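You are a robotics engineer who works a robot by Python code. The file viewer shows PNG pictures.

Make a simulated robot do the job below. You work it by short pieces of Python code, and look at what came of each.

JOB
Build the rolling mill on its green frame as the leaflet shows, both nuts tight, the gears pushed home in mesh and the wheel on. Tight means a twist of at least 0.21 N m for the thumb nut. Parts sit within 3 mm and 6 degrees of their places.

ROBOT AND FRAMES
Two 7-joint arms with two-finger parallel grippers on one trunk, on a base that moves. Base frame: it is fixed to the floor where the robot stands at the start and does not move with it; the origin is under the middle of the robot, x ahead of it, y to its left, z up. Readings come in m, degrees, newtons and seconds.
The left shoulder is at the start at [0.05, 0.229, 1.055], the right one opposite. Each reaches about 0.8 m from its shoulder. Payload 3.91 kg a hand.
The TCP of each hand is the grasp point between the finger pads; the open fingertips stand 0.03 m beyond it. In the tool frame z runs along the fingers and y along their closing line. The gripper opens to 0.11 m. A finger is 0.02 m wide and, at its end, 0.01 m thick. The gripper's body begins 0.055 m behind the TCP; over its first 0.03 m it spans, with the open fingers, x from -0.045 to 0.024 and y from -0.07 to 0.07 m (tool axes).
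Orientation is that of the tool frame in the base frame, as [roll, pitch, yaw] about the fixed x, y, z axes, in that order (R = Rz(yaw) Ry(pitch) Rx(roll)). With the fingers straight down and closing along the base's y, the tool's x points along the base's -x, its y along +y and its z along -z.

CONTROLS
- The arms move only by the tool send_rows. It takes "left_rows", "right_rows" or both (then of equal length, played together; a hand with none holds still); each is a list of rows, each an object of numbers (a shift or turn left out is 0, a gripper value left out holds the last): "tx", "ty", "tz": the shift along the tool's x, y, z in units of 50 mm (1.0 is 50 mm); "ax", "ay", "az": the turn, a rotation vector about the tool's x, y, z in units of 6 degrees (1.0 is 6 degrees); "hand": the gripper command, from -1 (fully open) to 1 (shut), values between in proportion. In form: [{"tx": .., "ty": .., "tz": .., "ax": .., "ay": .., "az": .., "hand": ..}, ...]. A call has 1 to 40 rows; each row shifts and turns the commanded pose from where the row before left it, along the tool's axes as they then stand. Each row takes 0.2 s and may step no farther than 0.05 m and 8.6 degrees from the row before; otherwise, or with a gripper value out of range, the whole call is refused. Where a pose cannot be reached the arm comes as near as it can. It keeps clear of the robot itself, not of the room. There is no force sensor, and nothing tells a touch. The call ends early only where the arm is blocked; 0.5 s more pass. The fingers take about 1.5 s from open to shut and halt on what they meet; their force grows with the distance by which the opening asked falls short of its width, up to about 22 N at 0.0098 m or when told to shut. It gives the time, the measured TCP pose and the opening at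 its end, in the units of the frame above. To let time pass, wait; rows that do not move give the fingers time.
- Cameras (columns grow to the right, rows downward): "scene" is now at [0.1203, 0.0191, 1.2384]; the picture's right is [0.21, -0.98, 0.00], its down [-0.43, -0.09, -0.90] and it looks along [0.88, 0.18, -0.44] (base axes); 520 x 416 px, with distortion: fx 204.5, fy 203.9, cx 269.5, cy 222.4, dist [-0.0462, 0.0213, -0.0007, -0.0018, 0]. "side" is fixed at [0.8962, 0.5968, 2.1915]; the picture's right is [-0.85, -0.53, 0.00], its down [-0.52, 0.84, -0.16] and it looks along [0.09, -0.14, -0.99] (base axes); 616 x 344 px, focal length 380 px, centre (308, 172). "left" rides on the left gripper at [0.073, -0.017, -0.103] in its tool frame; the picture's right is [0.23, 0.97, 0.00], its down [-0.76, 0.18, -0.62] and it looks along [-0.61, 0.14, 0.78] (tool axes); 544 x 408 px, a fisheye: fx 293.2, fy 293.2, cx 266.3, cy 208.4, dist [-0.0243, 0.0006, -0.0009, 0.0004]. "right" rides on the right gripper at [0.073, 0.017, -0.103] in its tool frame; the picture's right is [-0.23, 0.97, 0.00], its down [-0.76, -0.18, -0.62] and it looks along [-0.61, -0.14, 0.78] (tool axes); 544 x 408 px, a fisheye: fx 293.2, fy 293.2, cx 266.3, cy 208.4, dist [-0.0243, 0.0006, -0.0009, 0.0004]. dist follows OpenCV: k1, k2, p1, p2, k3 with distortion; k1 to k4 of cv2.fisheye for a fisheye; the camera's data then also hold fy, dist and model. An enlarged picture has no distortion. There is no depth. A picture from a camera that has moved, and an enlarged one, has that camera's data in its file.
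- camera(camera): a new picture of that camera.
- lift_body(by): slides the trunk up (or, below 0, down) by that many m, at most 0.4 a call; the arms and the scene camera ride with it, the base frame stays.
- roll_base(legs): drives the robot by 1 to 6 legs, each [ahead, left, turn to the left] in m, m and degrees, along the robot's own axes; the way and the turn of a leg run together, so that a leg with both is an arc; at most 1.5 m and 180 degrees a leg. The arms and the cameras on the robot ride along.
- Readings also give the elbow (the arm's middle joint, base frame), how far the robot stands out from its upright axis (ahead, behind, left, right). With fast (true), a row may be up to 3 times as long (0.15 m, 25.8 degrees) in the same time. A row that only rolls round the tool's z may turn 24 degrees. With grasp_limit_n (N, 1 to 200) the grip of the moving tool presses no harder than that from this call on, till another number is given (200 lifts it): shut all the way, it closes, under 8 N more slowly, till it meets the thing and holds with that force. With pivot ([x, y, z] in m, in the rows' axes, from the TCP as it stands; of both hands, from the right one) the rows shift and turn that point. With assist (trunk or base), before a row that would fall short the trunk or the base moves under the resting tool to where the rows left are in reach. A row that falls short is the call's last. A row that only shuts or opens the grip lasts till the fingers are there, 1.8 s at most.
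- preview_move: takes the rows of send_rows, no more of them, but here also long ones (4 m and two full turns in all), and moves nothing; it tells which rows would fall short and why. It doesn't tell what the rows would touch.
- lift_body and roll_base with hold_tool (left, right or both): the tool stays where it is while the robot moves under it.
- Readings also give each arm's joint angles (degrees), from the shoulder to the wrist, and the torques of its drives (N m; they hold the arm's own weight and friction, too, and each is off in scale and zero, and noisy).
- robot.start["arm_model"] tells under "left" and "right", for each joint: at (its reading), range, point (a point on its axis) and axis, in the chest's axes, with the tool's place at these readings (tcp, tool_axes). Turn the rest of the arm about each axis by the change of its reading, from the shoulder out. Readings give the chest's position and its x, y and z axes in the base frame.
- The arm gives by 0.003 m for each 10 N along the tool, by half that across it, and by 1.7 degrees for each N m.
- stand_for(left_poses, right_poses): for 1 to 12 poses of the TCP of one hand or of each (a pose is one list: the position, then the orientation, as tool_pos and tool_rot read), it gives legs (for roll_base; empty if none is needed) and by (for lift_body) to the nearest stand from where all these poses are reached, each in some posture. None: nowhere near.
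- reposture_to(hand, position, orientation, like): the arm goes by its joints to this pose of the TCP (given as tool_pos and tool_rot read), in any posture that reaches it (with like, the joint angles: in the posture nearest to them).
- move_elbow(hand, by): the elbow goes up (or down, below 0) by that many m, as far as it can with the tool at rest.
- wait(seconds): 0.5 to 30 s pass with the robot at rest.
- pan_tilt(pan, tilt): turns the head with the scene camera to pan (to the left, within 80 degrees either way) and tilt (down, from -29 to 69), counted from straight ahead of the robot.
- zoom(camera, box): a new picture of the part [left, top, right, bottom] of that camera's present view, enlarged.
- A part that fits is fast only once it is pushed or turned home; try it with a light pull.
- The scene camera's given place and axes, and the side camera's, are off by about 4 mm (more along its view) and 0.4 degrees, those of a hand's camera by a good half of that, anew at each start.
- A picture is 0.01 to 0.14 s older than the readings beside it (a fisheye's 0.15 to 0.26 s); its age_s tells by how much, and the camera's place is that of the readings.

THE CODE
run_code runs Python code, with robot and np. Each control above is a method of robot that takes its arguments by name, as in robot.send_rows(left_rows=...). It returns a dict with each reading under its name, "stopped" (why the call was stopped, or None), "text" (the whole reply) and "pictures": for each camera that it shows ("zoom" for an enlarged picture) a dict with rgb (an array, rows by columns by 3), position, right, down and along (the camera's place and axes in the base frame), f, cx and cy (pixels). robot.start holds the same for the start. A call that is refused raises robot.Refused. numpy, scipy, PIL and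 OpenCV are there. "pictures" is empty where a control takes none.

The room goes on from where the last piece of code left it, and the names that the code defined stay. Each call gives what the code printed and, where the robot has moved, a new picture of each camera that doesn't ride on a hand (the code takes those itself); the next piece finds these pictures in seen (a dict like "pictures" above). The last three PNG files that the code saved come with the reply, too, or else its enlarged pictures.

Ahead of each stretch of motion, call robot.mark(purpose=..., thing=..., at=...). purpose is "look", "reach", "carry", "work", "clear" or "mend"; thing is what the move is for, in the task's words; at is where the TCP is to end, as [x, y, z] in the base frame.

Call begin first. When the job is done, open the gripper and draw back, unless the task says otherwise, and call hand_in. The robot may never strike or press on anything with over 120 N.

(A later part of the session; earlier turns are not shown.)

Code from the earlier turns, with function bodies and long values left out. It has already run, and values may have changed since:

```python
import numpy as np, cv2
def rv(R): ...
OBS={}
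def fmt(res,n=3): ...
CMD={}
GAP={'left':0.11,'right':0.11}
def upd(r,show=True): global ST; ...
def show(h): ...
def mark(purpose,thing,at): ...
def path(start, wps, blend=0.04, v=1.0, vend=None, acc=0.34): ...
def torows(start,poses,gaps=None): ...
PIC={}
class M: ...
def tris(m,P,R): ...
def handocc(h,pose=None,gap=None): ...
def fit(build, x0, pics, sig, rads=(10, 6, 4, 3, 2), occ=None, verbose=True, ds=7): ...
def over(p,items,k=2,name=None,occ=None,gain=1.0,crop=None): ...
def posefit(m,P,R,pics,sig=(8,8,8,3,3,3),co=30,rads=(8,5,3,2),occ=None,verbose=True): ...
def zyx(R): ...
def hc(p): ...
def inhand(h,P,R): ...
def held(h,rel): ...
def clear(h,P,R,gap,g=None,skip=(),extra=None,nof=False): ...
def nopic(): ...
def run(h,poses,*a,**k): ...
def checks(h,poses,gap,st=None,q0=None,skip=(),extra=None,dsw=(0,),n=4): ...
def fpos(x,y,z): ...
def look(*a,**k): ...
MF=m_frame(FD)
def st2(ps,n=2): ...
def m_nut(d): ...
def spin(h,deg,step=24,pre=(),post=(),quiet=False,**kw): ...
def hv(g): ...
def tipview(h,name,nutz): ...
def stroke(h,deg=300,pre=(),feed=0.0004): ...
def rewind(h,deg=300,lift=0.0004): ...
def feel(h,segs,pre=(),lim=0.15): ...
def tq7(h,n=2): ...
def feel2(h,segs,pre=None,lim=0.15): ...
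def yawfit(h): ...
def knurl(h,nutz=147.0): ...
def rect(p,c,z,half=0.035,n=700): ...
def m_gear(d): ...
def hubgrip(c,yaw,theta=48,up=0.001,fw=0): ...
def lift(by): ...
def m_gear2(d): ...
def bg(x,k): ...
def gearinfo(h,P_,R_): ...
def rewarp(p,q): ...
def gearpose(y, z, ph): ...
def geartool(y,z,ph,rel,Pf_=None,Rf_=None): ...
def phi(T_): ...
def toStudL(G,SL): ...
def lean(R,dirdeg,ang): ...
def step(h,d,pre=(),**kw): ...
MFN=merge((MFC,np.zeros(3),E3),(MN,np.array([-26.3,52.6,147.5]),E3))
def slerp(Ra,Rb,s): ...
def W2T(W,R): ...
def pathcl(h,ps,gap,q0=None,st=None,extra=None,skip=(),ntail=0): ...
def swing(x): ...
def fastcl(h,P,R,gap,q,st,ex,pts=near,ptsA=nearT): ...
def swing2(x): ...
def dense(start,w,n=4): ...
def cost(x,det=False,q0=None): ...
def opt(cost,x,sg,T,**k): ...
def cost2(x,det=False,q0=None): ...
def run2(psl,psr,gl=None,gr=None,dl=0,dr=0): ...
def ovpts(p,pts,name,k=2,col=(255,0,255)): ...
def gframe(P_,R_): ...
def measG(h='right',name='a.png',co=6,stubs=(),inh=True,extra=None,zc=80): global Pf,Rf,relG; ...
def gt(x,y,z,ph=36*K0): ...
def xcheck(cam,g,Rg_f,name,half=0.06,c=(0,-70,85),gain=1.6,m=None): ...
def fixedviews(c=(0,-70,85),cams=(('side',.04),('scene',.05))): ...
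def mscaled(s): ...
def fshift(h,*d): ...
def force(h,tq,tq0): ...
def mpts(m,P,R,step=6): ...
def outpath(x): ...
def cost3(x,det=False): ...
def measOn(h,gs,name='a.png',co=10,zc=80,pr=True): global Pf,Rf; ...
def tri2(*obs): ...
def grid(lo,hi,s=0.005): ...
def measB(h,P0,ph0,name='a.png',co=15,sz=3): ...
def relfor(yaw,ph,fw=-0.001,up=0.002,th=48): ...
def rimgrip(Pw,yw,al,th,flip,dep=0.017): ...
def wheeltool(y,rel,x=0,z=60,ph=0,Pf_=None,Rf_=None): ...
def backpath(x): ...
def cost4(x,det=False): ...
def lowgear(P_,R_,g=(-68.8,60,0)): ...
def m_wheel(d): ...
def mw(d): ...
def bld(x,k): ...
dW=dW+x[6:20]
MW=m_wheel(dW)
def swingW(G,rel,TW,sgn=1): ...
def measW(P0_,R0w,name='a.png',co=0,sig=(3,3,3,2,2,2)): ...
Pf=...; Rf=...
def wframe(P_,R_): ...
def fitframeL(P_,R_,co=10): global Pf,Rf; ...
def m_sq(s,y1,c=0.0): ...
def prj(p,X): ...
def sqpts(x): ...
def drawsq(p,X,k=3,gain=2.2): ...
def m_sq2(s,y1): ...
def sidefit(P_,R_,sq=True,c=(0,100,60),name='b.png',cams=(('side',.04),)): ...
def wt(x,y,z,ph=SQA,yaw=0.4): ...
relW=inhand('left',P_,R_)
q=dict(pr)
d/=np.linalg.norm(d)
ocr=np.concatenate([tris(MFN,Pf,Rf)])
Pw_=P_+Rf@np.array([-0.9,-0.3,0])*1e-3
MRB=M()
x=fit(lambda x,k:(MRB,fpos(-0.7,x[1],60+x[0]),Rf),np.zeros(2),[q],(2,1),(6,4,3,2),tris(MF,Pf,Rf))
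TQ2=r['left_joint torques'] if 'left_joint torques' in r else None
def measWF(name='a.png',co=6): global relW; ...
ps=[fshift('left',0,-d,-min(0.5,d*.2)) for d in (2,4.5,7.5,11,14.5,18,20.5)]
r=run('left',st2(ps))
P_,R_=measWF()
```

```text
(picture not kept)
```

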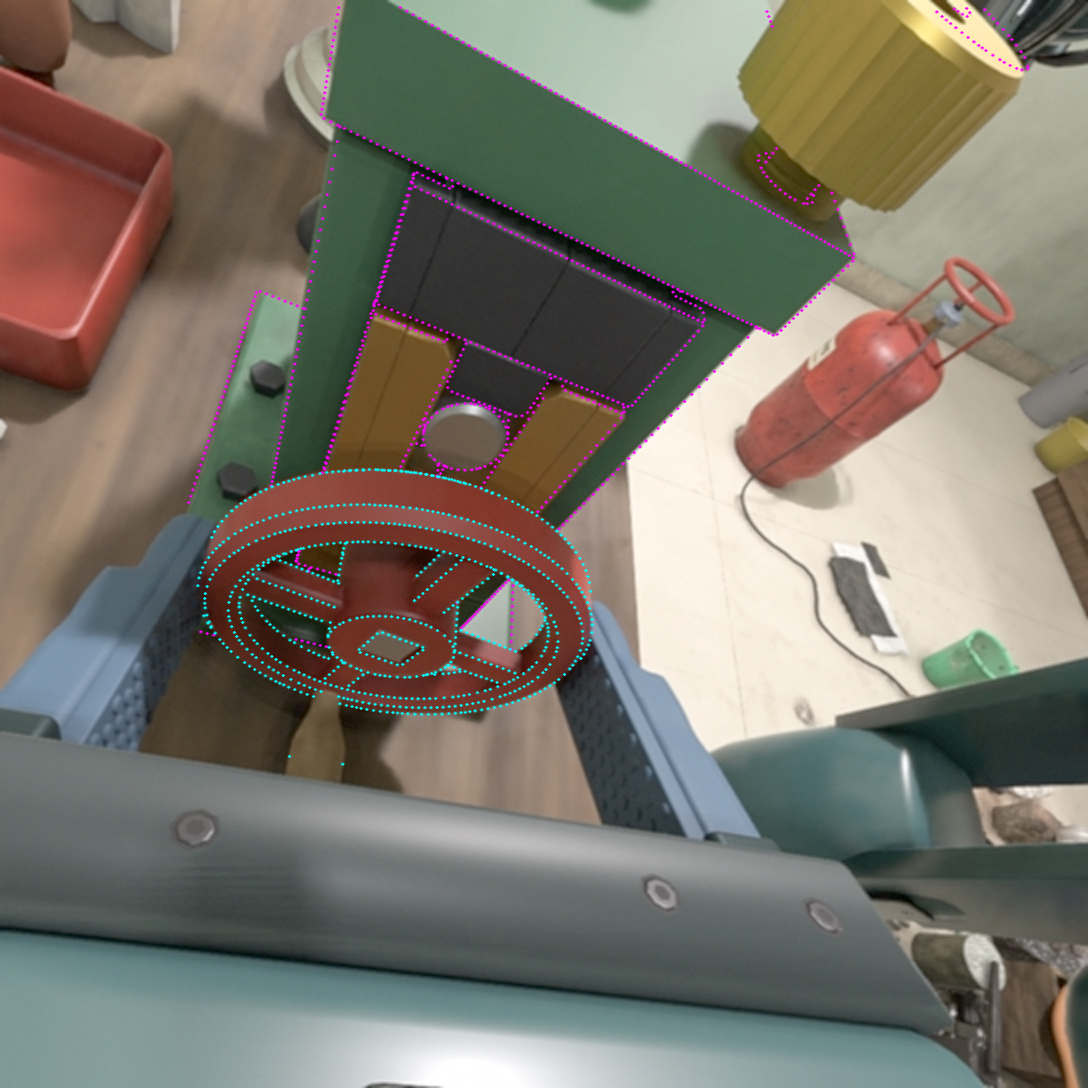

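```python
ps=[fshift('left',0,-d,-0.3) for d in (2,4,6,7.5)]
r=run('left',st2(ps,3)); Pf=Pf+np.array([0,-0.005,0]); P_,R_=measWF(co=10); print(force('left',r['left_joint torques'],TQ2))
p=hc(look('left',P_+R_@[0,0,.025],0.012)); over(p,[],2,'b.png',gain=2.0)
```

```text
t 447.6 stand [ 0.2803  1.0036  1.2795 -7.5   ]
left P [0.623  0.9136 0.8696] yaw,tilt,roll [102.5 -60.6  14.3] gap 0.0894 q [  51.2   31.6 -102.    94.2  126.1   -9.4  107.7] sw 86 | meas-cmd mm [ 3.9  5.4 -1. ] deg [ 0.46 -0.06  0.5 ]
   torq [12.81, -5.07, 8.31, 5.8, 0.3, 0.76, 0.07]
fit [-0.11  1.1   0.28 -1.76 -0.23 -0.23] 
 sd [0.08 0.09 0.18 0.09 0.27 0.1 ] ['n493 med0.32']
wheel [0.6172 0.8757 0.8616] [ -5.15  79.86 -94.35]  rim centre in hand [-1.59  0.3  16.81] axis in hand [-0.483 -0.007 -0.875]
slip [-0.12  1.1   0.29] [-1.75 -0.24 -0.23]
fit [ 0.45 -0.71  0.33 -0.29 -0.06  0.06] 
 sd [0.1  0.14 0.1  0.07 0.04 0.07] ['n333 med0.57', 'n457 med0.55']
frame [0.618  0.8082 0.8029] [-0.41 -0.07 -0.65]  wheel in frame (array([-1.21, 66.83, 59.46]), array([ 0.46, -0.12]), np.float64(-10.04))
(array([  2.2441, -13.3274,   0.3016]), array([ 0.78, -0.19, -0.73, -0.03, -0.21, -0.15,  0.19]))
at 448 s; pictures: scene, side, z.png, a.png, b.png
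```

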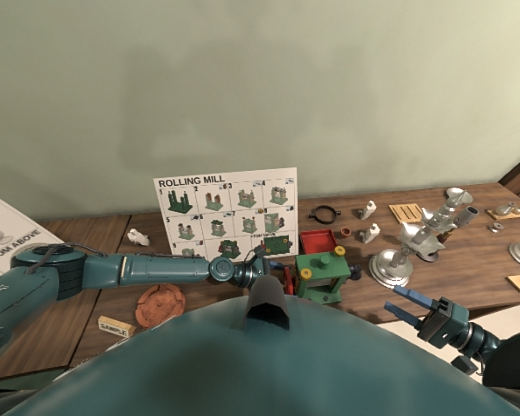

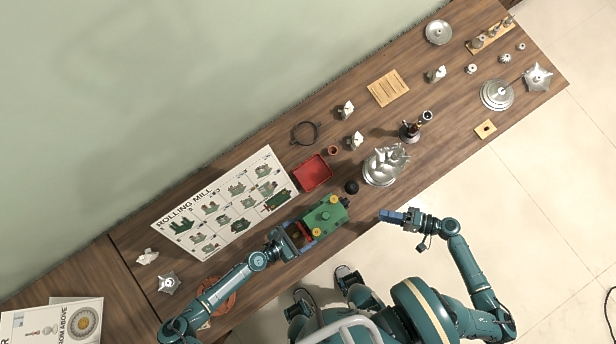

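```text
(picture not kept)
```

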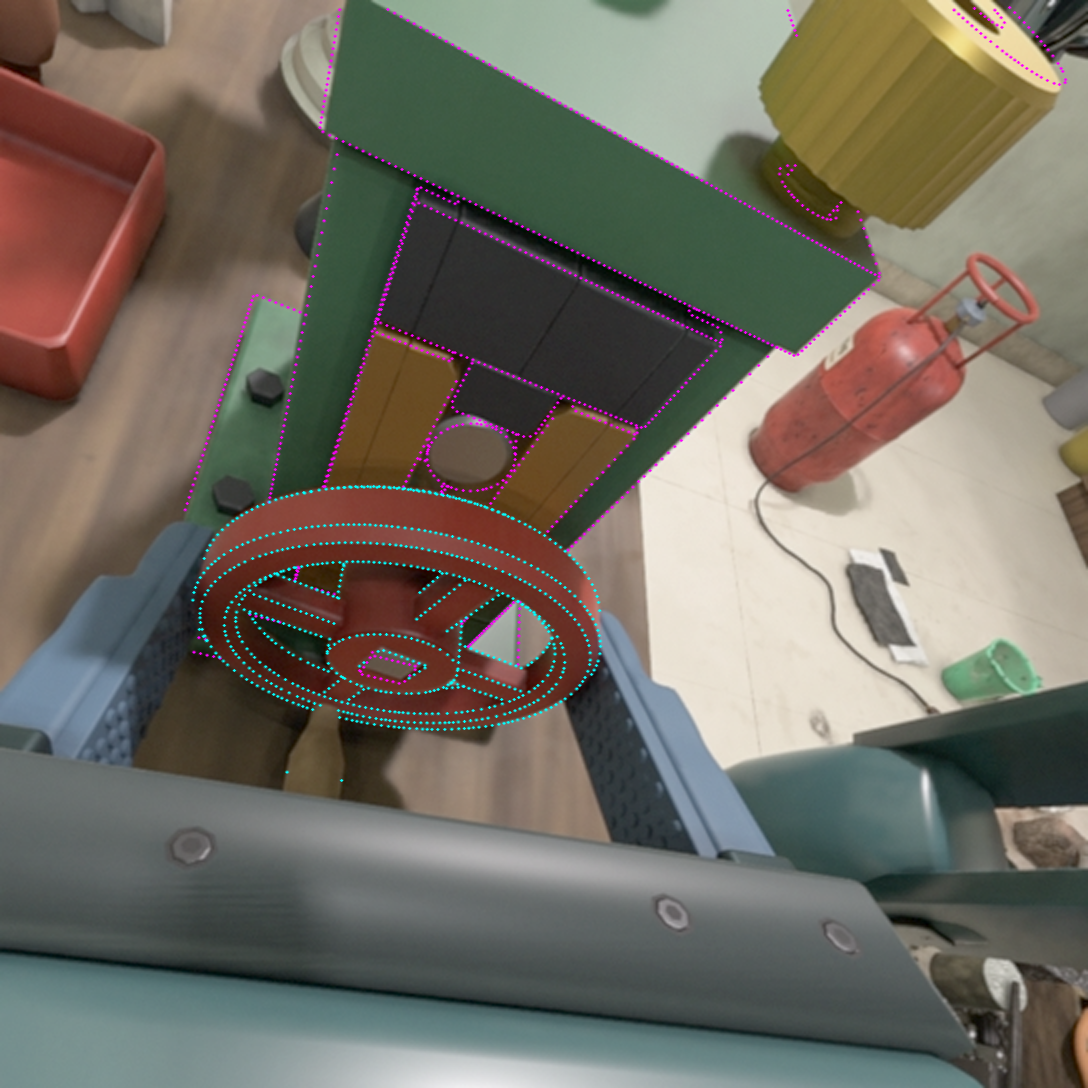

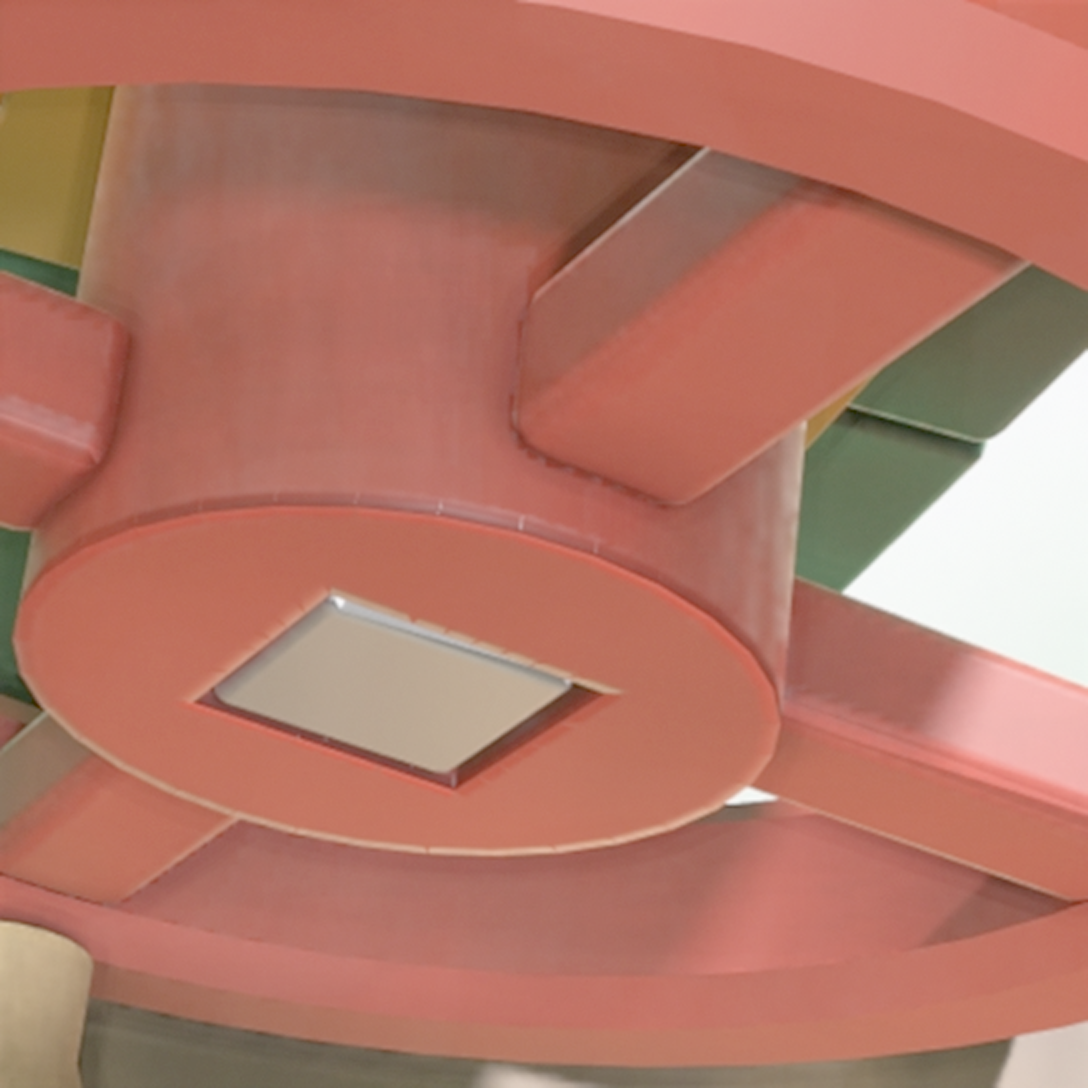

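```python
ps=[fshift('left',0,d,0) for d in (2.5,4.5,6.5,8,9)]
r=run('left',st2(ps,3)); Pf=Pf+np.array([0,0.007,0]); P_,R_=measWF(co=10); print(force('left',r['left_joint torques'],TQ2))
p=hc(look('left',P_+R_@[0,0,.025],0.012)); over(p,[],2,'b.png',gain=2.0)
```

```text
t 449.3 stand [ 0.2811  1.0018  1.2792 -7.5   ]
left P [0.6242 0.9182 0.8702] yaw,tilt,roll [102.6 -61.1  14.3] gap 0.0894 q [  49.8   32.7 -100.5   94.5  126.   -10.3  106.5] sw 85 | meas-cmd mm [ 5.   1.  -0.3] deg [-0.03 -0.16  0.6 ]
   torq [11.54, -0.45, 5.72, 4.54, 0.23, 0.27, 0.04]
fit [-0.01 -0.01 -0.13  0.26 -0.04 -0.01] 
 sd [0.08 0.09 0.18 0.09 0.26 0.1 ] ['n488 med0.31']
wheel [0.6173 0.8847 0.8614] [ -3.68  79.84 -92.84]  rim centre in hand [-1.62  0.3  16.84] axis in hand [-0.479 -0.006 -0.878]
slip [-0.01 -0.01 -0.13] [ 0.26 -0.04 -0.01]
fit [-0.96 -0.14 -1.37  0.31  0.06 -0.07] 
 sd [0.11 0.15 0.11 0.07 0.04 0.07] ['n317 med0.55', 'n430 med0.60']
frame [0.618  0.8129 0.8022] [-0.48 -0.   -0.33]  wheel in frame (array([-1.36, 71.42, 59.55]), array([ 0.4 , -0.17]), np.float64(-10.14))
(array([ 0.304 , -2.1054,  0.339 ]), array([ 0.88, -0.18, -0.89,  0.02, -0.14,  0.03,  0.16]))
at 449 s; pictures: scene, side, z.png, a.png, b.png
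```

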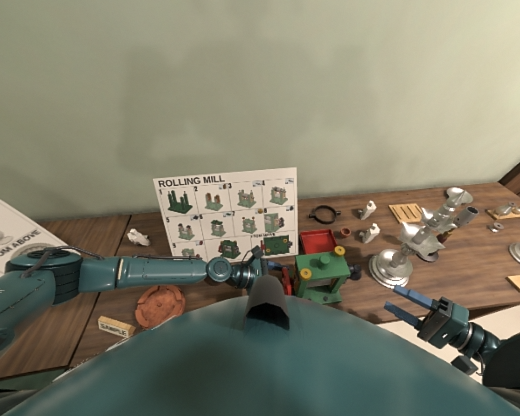

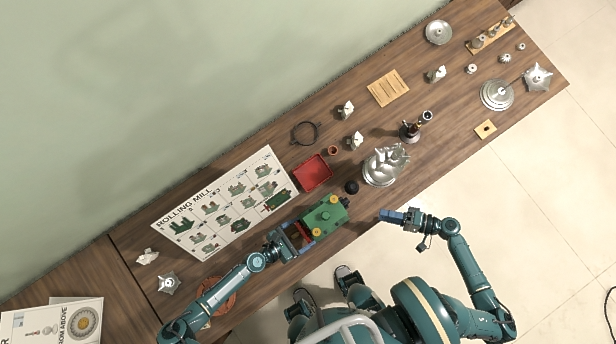

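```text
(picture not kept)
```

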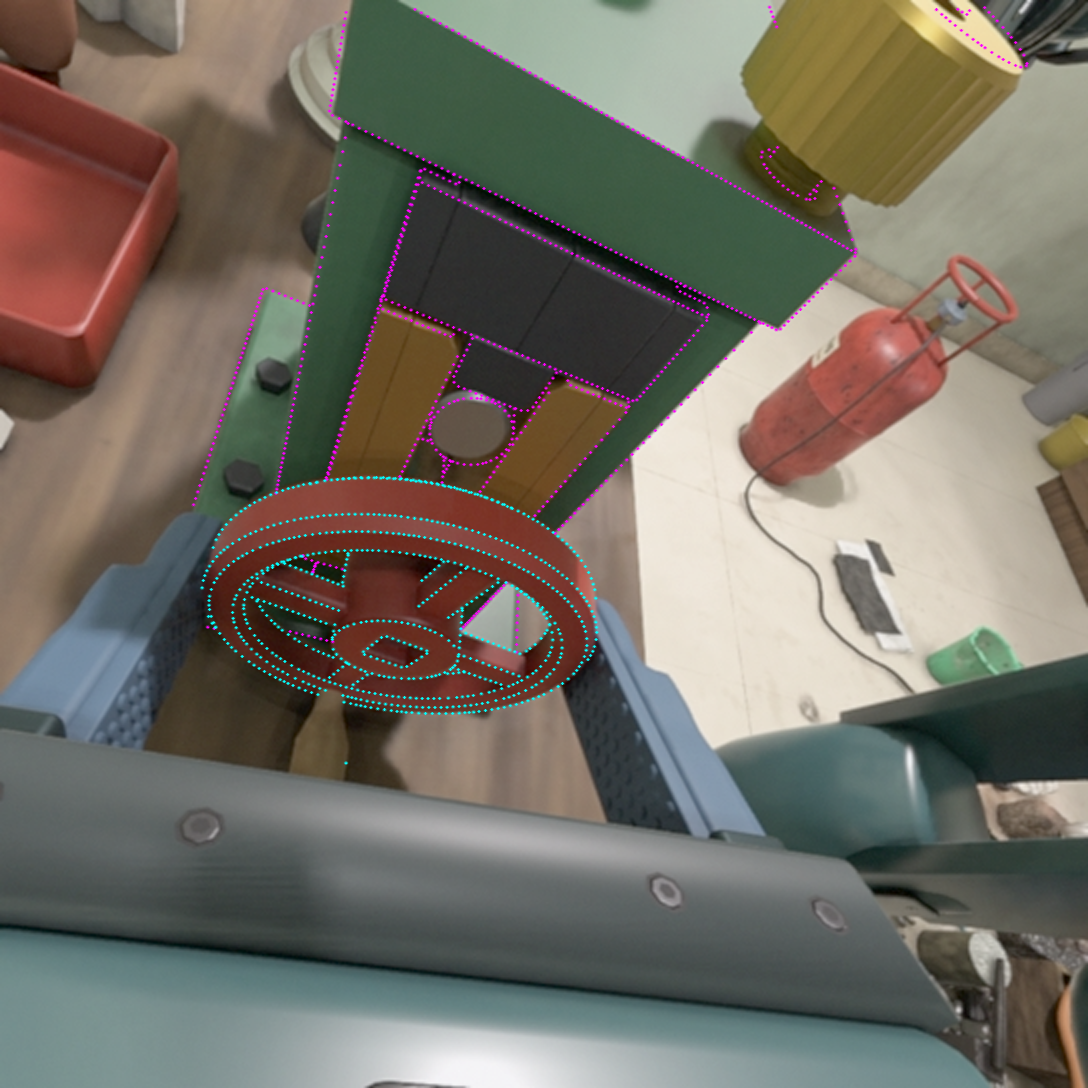

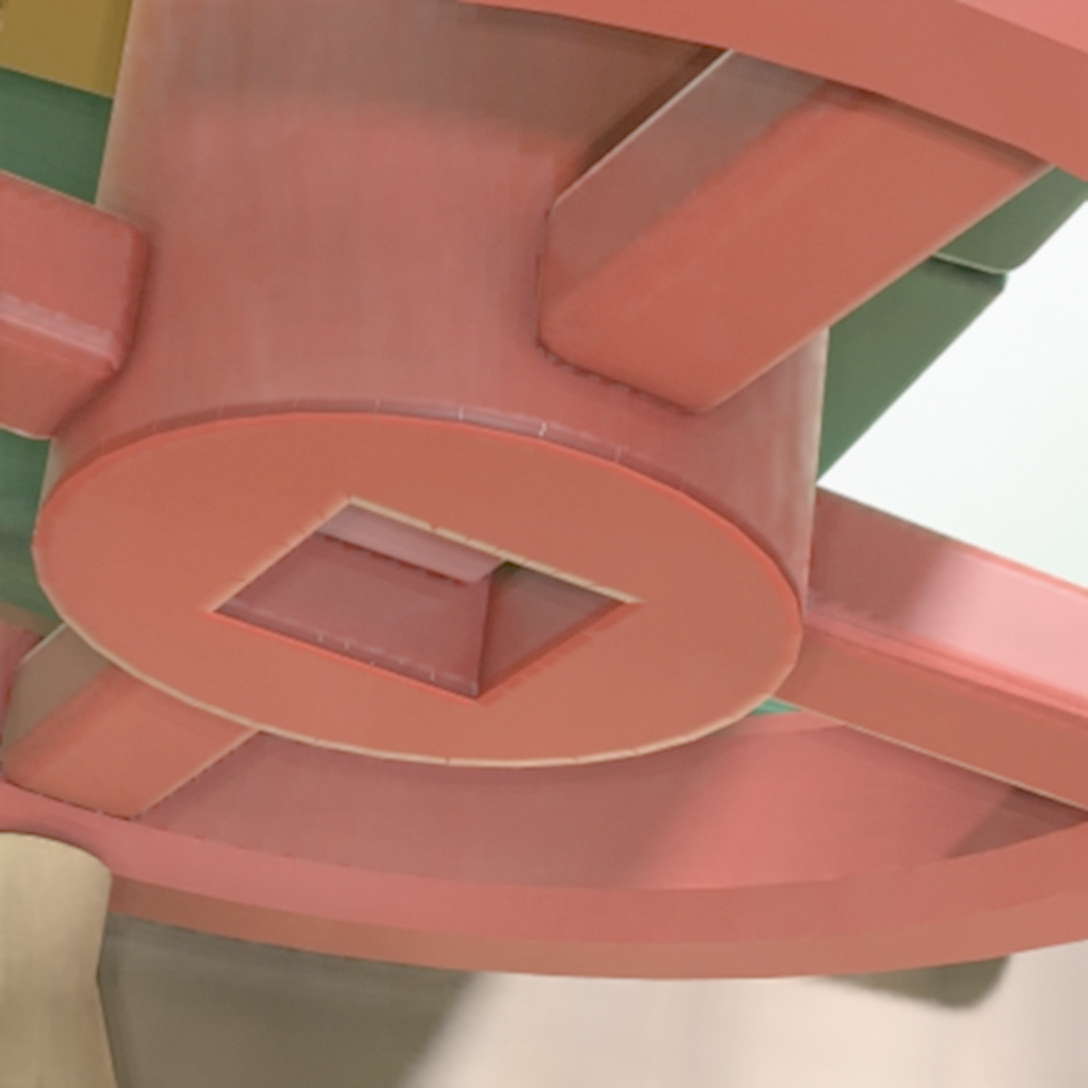

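```python
mark('work','wheel',fshift('left',0,25,0)[0])
ps=[fshift('left',0,d,0) for d in (3,8,14,20,24,25)]
r=run('left',st2(ps)); P_,R_=measWF(co=8); sidefit(P_,R_,c=(0,90,60),cams=(('side',.04),('scene',.05)))
```

```text
t 451.0 stand [ 0.2804  1.0039  1.283  -7.5   ]
left P [0.6243 0.9426 0.8692] yaw,tilt,roll [102.6 -61.1  14.3] gap 0.0894 q [ 47.6  36.6 -98.2  95.7 129.3 -12.8 100.8] sw 86 | meas-cmd mm [ 5.   0.4 -1.1] deg [-0.03 -0.16  0.6 ]
   torq [11.11, 0.75, 5.27, 4.43, 0.25, 0.15, 0.02]
fit [-0.01 -0.05 -0.1   0.12  0.08 -0.  ] 
 sd [0.09 0.1  0.18 0.1  0.3  0.1 ] ['n488 med0.33']
wheel [0.6175 0.9096 0.8611] [ -3.02  79.93 -92.18]  rim centre in hand [-1.65  0.3  16.91] axis in hand [-0.477 -0.006 -0.879]
slip [-0.   -0.05 -0.1 ] [ 0.12  0.08 -0.  ]
fit [ 0.21  0.16  0.47 -0.05  0.17  0.25] 
 sd [0.11 0.13 0.1  0.06 0.05 0.08] ['n409 med0.49', 'n527 med0.71']
frame [0.6172 0.8137 0.8027] [-0.23  0.17 -0.38]  wheel in frame (array([-0.34, 95.48, 59.09]), array([0.65, 0.  ]), np.float64(-10.23))
side n [ 1.   -0.    0.01] wheel shift [-0.55  0.18 -0.77] -> (array([-0.89, 95.66, 59.08]), array([-0.12, -0.01]), np.float64(-10.24)) n.c -0.90
   square n.c -1.09 end 94.52 half 5.28
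scene n [ 0.92 -0.    0.38] wheel shift [ 0.04  0.27 -1.05] -> (array([-0.29, 95.75, 59.1 ]), array([-0.32, -0.4 ]), np.float64(-10.1)) n.c -0.61
   square n.c -0.55 end 94.26 half 5.30
at 451 s; pictures: scene, side, a.png, z.png
```

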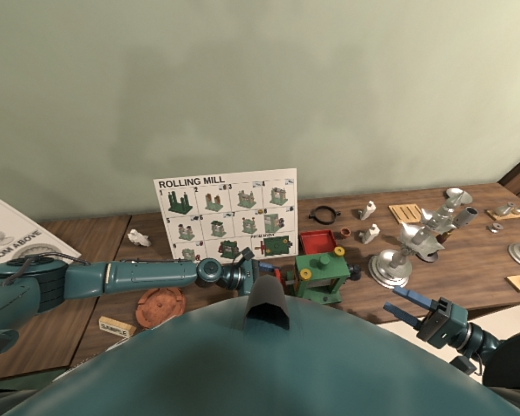

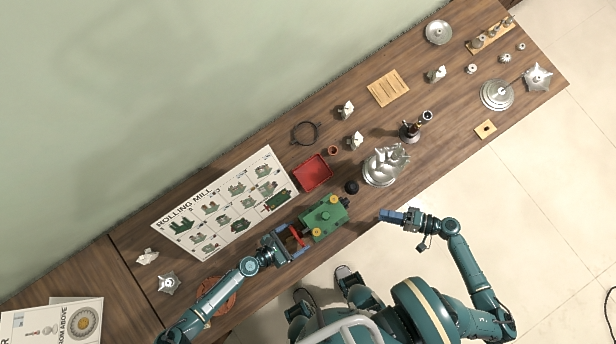

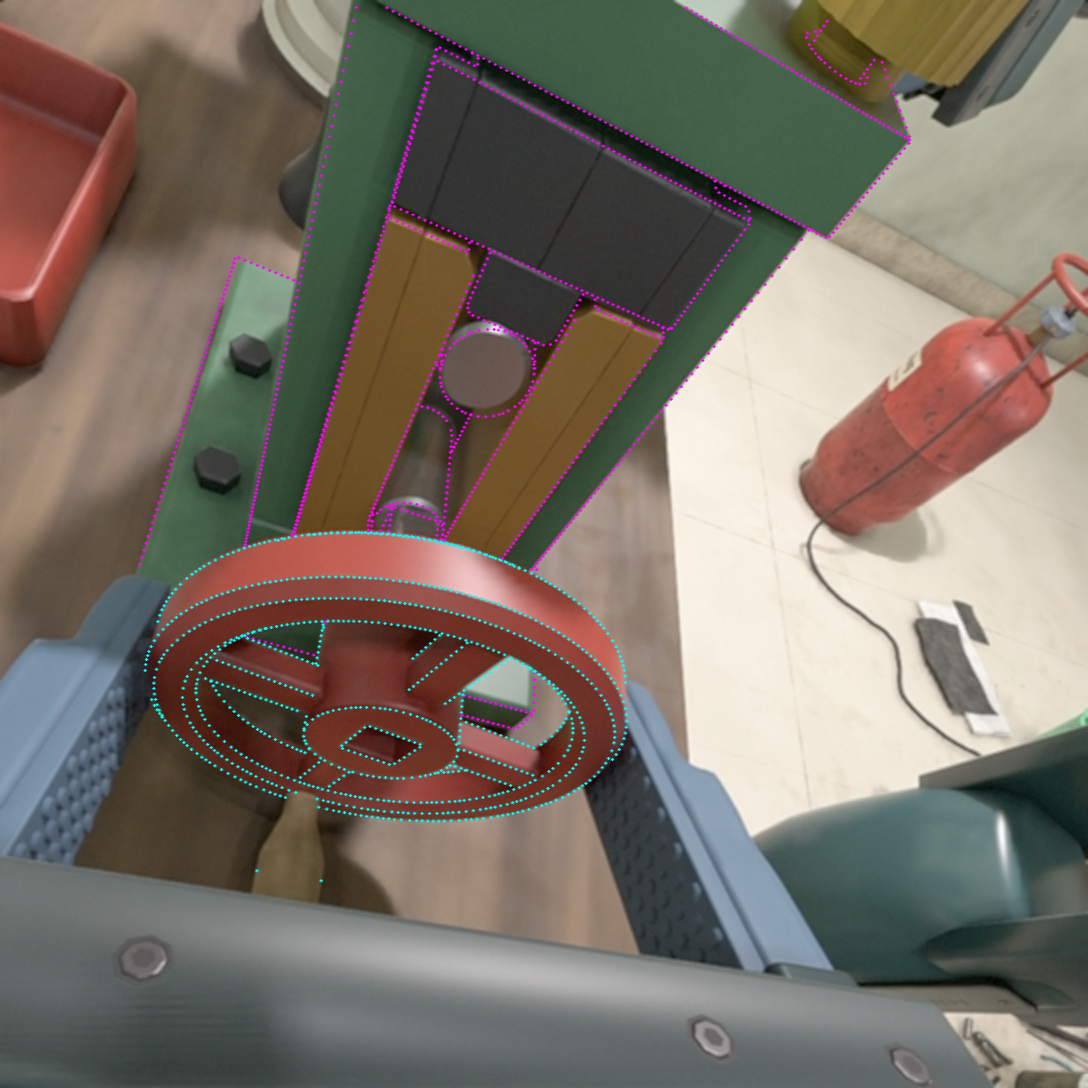

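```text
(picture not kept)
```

```python
mark('work','wheel',fshift('left',0,-29,0)[0])
ps=[fshift('left',-0.1,-d,0.2) for d in (1.5,3,5,8,12,17,22,26,29,31.5,33.5)]
r=run('left',st2(ps,3)); Pf=Pf+np.array([0,-0.005,0]); P_,R_=measWF(co=10); print(force('left',r['left_joint torques'],[11.3,0.0,5.6,4.5,0.25,0.2,0.02]))
p=hc(look('left',P_+R_@[0,0,.025],0.012)); over(p,[],2,'c.png',gain=2.0)
```

```text
t 454.0 stand [ 0.2805  1.0034  1.2817 -7.5   ]
left P [0.6232 0.9137 0.8697] yaw,tilt,roll [102.7 -60.9  14.3] gap 0.0894 q [  50.7   31.5 -101.9   93.7  128.5   -9.4  104.9] sw 86 | meas-cmd mm [ 4.1  5.  -1. ] deg [ 0.17 -0.12  0.7 ]
   torq [12.08, -4.66, 6.85, 5.32, 0.27, 0.54, 0.07]
fit [ 0.02  0.1   0.14 -0.2  -0.06 -0.01] 
 sd [0.08 0.09 0.18 0.09 0.27 0.1 ] ['n485 med0.33']
wheel [0.6172 0.8762 0.8617] [ -4.1   79.85 -93.26]  rim centre in hand [-1.63  0.29 16.78] axis in hand [-0.48  -0.007 -0.877]
slip [0.02 0.1  0.14] [-0.2  -0.07 -0.01]
fit [ 0.01  0.14  0.15 -0.09 -0.17 -0.23] 
 sd [0.11 0.14 0.1  0.07 0.04 0.07] ['n317 med0.52', 'n439 med0.53']
frame [0.6181 0.809  0.8025] [-0.46 -0.   -0.47]  wheel in frame (array([-1.44, 66.76, 59.71]), array([ 0.43, -0.11]), np.float64(-10.13))
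(array([  1.586 , -11.8272,  -2.6505]), array([ 0.29, -0.08, -0.25, -0.05, -0.07, -0.17,  0.05]))
at 454 s; pictures: scene, side, z.png, a.png, c.png
```

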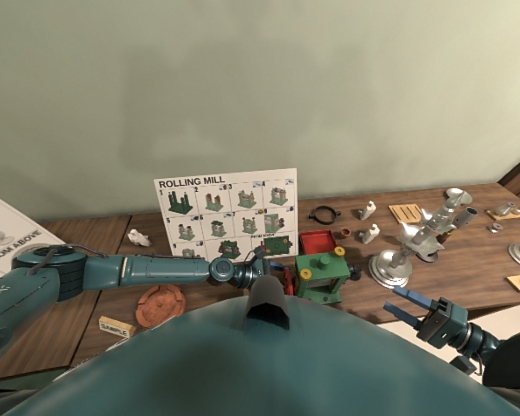

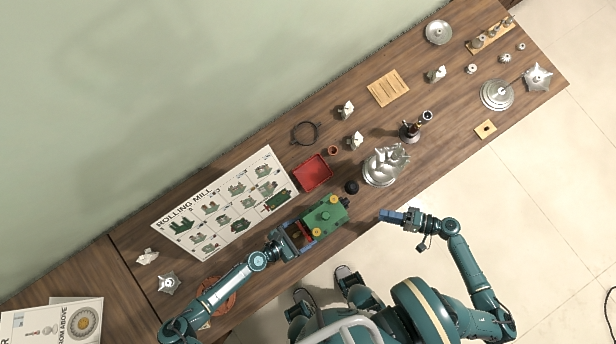

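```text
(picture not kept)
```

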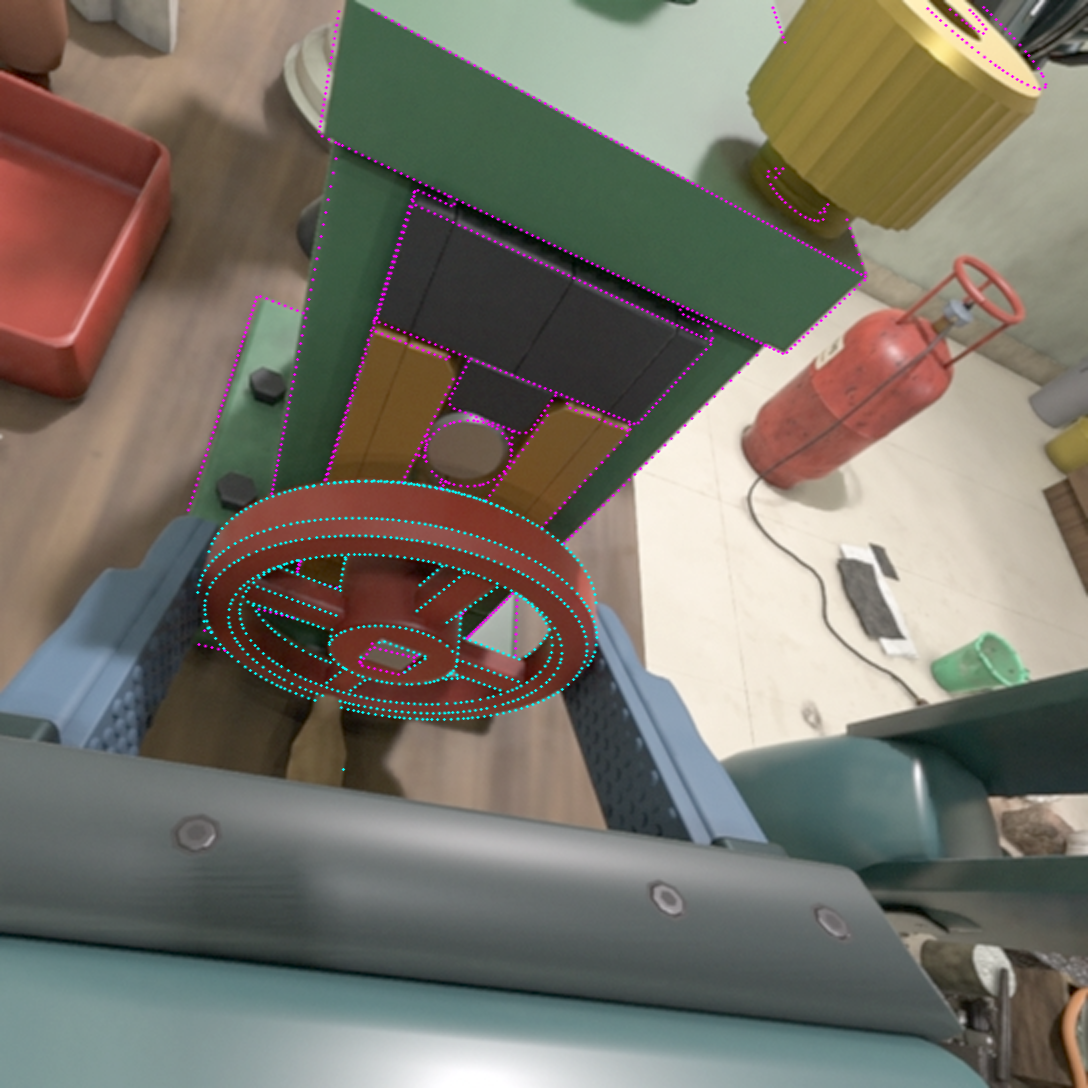

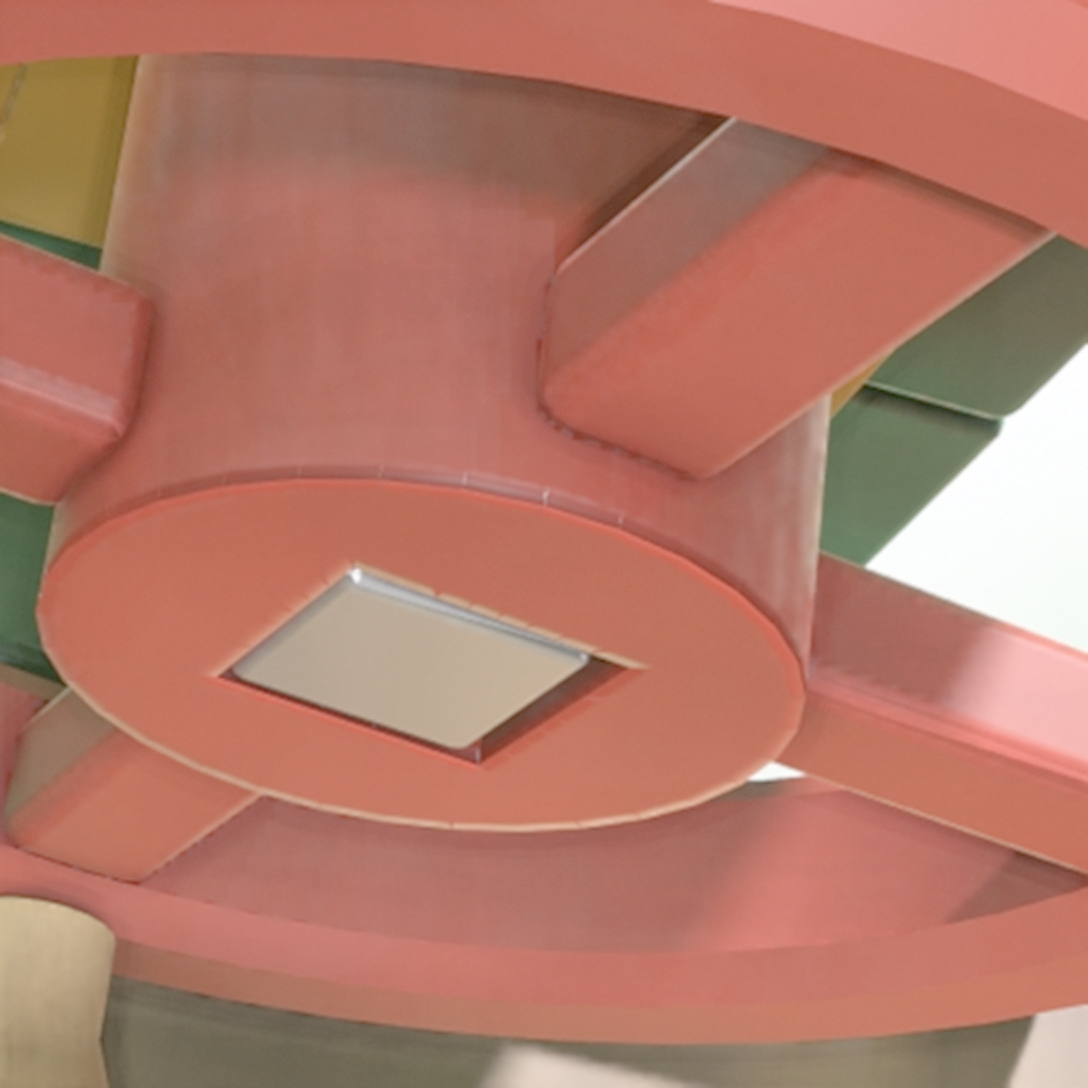

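```python
gW=wframe(P_,R_)[0]; RwF=Rf.T@R_
Pn,Rn=fshift('left',0,4.3,0); Pf=Pf+Rf@np.array([0,4.3e-3,0])
PWn,RWn=fpos(*gW),Rf@RwF
a_=np.linspace(0,2*np.pi,24,endpoint=False)
hp_=np.vstack([np.c_[40.2+7.5*np.cos(a_),7.5*np.sin(a_),np.full(24,z_)] for z_ in np.arange(26,62,3)])*1e-3
OBS['wheel']=np.vstack([mpts(MW,PWn,RWn,3),hp_@RWn.T+PWn])
ctip=np.array([0.0092,0,0.0298])
def tipat(dy): return (fpos(gW[0],gW[1]+dW[6]+dy,gW[2])-Rn@ctip,Rn)
print('shift to pre-push',(Rf.T@(tipat(3.5)[0]-Pn)*1000).round(1))
for g_ in (.1,.08,.06,.04,.02,.013): print(g_,fmt(clear('left',*tipat(3.5),g_),3))
for P,R in dense((Pn,Rn),[tipat(3.5)],4): print(fmt(clear('left',P,R,.102),3))
checks('left',[tipat(3.5),tipat(0)],.013,skip=('wheel',),n=4)
```

```text
shift to pre-push [-0.8 27.1 -3.2]
0.1 f+/wheel 8, f-/frame 34, f-/bushes 36
0.08 f+/wheel 4, f-/rollsin 28, f-/bushes 31
0.06 f+/wheel 4, f-/rollsin 18, f-/bushes 28
0.04 f-/wheel 6, f-/rollsin 9, f-/bushes 28
0.02 f-/rollsin 1, f-/wheel 3, f-/bushes 28
0.013 f-/rollsin 1, f-/wheel 3, f-/bushes 28
f+/wheel 6, f-/frame 18, f-/bushes 26
f+/wheel 6, f-/frame 23, f-/bushes 28
f-/wheel 6, f-/frame 29, f-/bushes 32
f+/wheel 8, f-/frame 35, f-/bushes 37
  rows 2 sw [85 85 85] margin 36 err 0.0000 qend [ 48  35 -99  95 128 -12 102]
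   dsw 0 f-@1/rollsin -2, f-@1/bushes 24, f+@1/frame 29, f-@0/table 43
at 454 s; pictures: none, as the robot has not moved
```

```python
mark('work','wheel',tipat(0)[0]); GRIPW=(Pn,Rn)
psb=path((Pn,Rn),[tipat(3.5)],v=0.5)
rows=torows(CMD['left'],[fshift('left',0,2.5,0),(Pn,Rn)])+[{'hand':hv(0.101)}]+torows((Pn,Rn),psb+[psb[-1]])+[{'hand':hv(0.013)},{'tx':0.0},{'tx':0.0}]
r=robot.send_rows(left_rows=rows); upd(r,False); print(r['stopped']); CMD['left']=tipat(3.5); GAP['left']=0.013; show('left'); TQ3=r['left_joint torques']
def measW2(name='a.png',co=8):
    global Pf,Rf
    g0=Rf.T@(PWn-Pf)
    oc0=handocc('left',CMD['left'],GAP['left'] or .089)
    pw=look('left',fpos(0,60,85),0.085); pz=look('left',fpos(0,68,85),0.05); p=hc(look('left',fpos(0,88,60),0.06)); nopic()
    Pw_=fpos(*gW); Rw_=Rf@RwF
    Pf,Rf=posefit(MFN,Pf,Rf,[hc(pw),hc(pz)],sig=(3,3,3,.6,.6,.8),co=co,rads=(10,6,4,3,2),occ=np.concatenate([tris(MW,Pw_,Rw_),oc0]),verbose=False)
    P_,R_=posefit(MW,fpos(*gW),Rf@RwF,[p],sig=(2,2,2,2,2,3),co=0,rads=(10,6,4,3,2),occ=oc0)
    c=R_.T@(CMD['left'][0]+CMD['left'][1]@ctip-P_)*1000
    print('frame',Pf,zyx(Rf),'wheel',wframe(P_,R_),' tip in wheel',c.round(1)); over(p,[(MW,P_,R_)],2,name,gain=1.6,occ=oc0); return P_,R_
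P_,R_=measW2()
```

```text
None
left P [0.6214 0.9418 0.8664] yaw,tilt,roll [102.5 -61.   14.3] gap 0.0129 q [ 46.9  36.3 -97.8  95.4 128.3 -12.7 101.2] sw 85 | meas-cmd mm [ 2.8  1.7 -0.9] deg [ 0.07 -0.14  0.5 ]
   torq [10.07, 0.91, 4.52, 3.59, 0.17, 0.08, 0.0]
fit [ 0.18 -0.14 -0.94 -0.03  0.87 -0.05] 
 sd [0.06 0.09 0.13 0.1  0.19 0.1 ] ['n569 med0.39']
frame [0.6187 0.8122 0.8029] [-0.4   0.12 -0.47] wheel (array([-1.26, 66.63, 58.77]), array([ 0.47, -0.15]), np.float64(-9.26))  tip in wheel [-0.7  0.8 30.2]
at 458 s; pictures: scene, side, z.png, a.png
```

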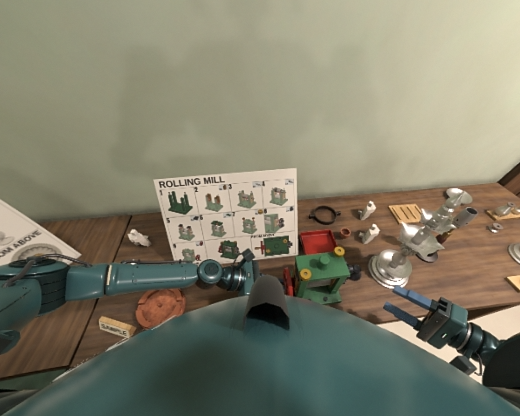

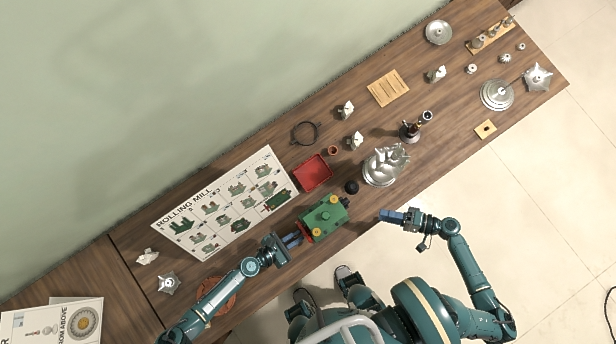

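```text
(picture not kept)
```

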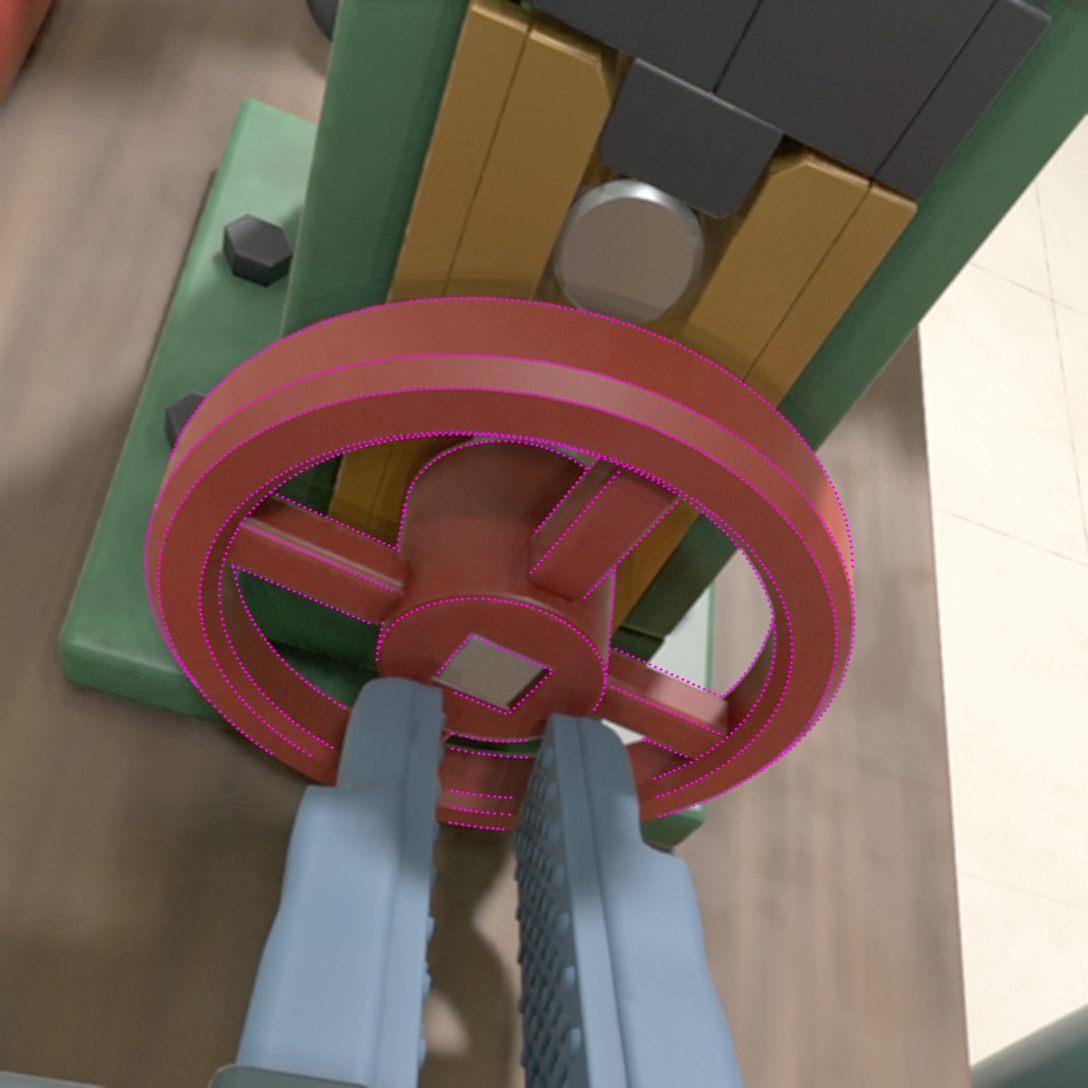

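```python
PREP=CMD['left']
ps=[fshift('left',0,-d,-0.5*min(1,d/4)) for d in (2.5,5,8,11,14,16.5)]
r=run('left',st2(ps,4)); Pf=Pf+np.array([0,-0.011,0]); P_,R_=measW2(co=12); print(force('left',r['left_joint torques'],TQ3))
p=hc(look('left',P_+R_@[0,0,.02],0.018)); over(p,[],2,'b.png',gain=2.0)
```

```text
t 459.8 stand [ 0.2796  1.0053  1.2831 -7.5   ]
left P [0.623  0.9379 0.8656] yaw,tilt,roll [102.3 -60.7  14.2] gap 0.0133 q [ 48.1  35.3 -99.   94.8 127.9 -12.3 102.6] sw 86 | meas-cmd mm [ 4.6 14.3 -1.4] deg [ 0.37 -0.13  0.39]
   torq [11.65, -9.94, 8.13, 6.0, 0.53, 1.45, 0.07]
fit [ 0.17 -0.35 -0.92 -0.13  0.81  0.53] 
 sd [0.06 0.09 0.12 0.1  0.19 0.1 ] ['n566 med0.36']
frame [0.6173 0.7987 0.8029] [-0.81  0.15 -0.64] wheel (array([-1.26, 66.42, 58.78]), array([-0.11, -0.26]), np.float64(-9.33))  tip in wheel [-0.5 -0.  27.2]
(array([  4.4161, -27.3245,  -5.576 ]), array([-0.06,  0.02,  0.04,  0.02,  0.06,  0.07,  0.07]))
at 460 s; pictures: scene, side, z.png, a.png, b.png
```

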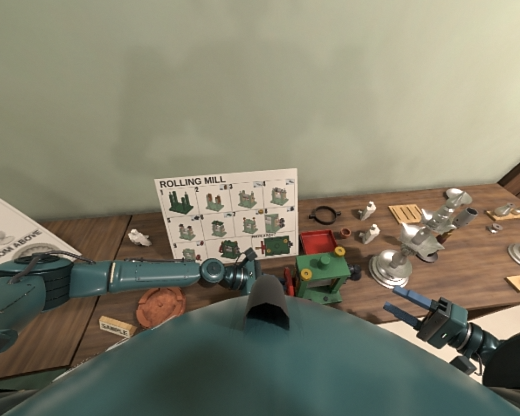

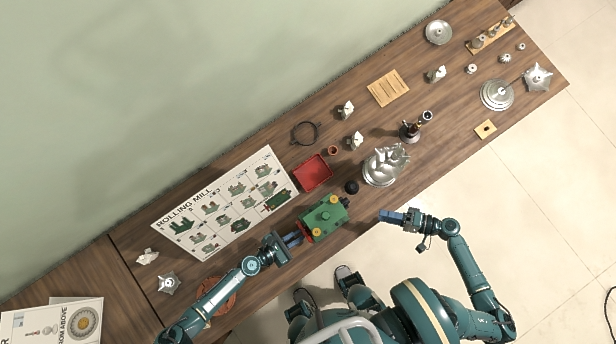

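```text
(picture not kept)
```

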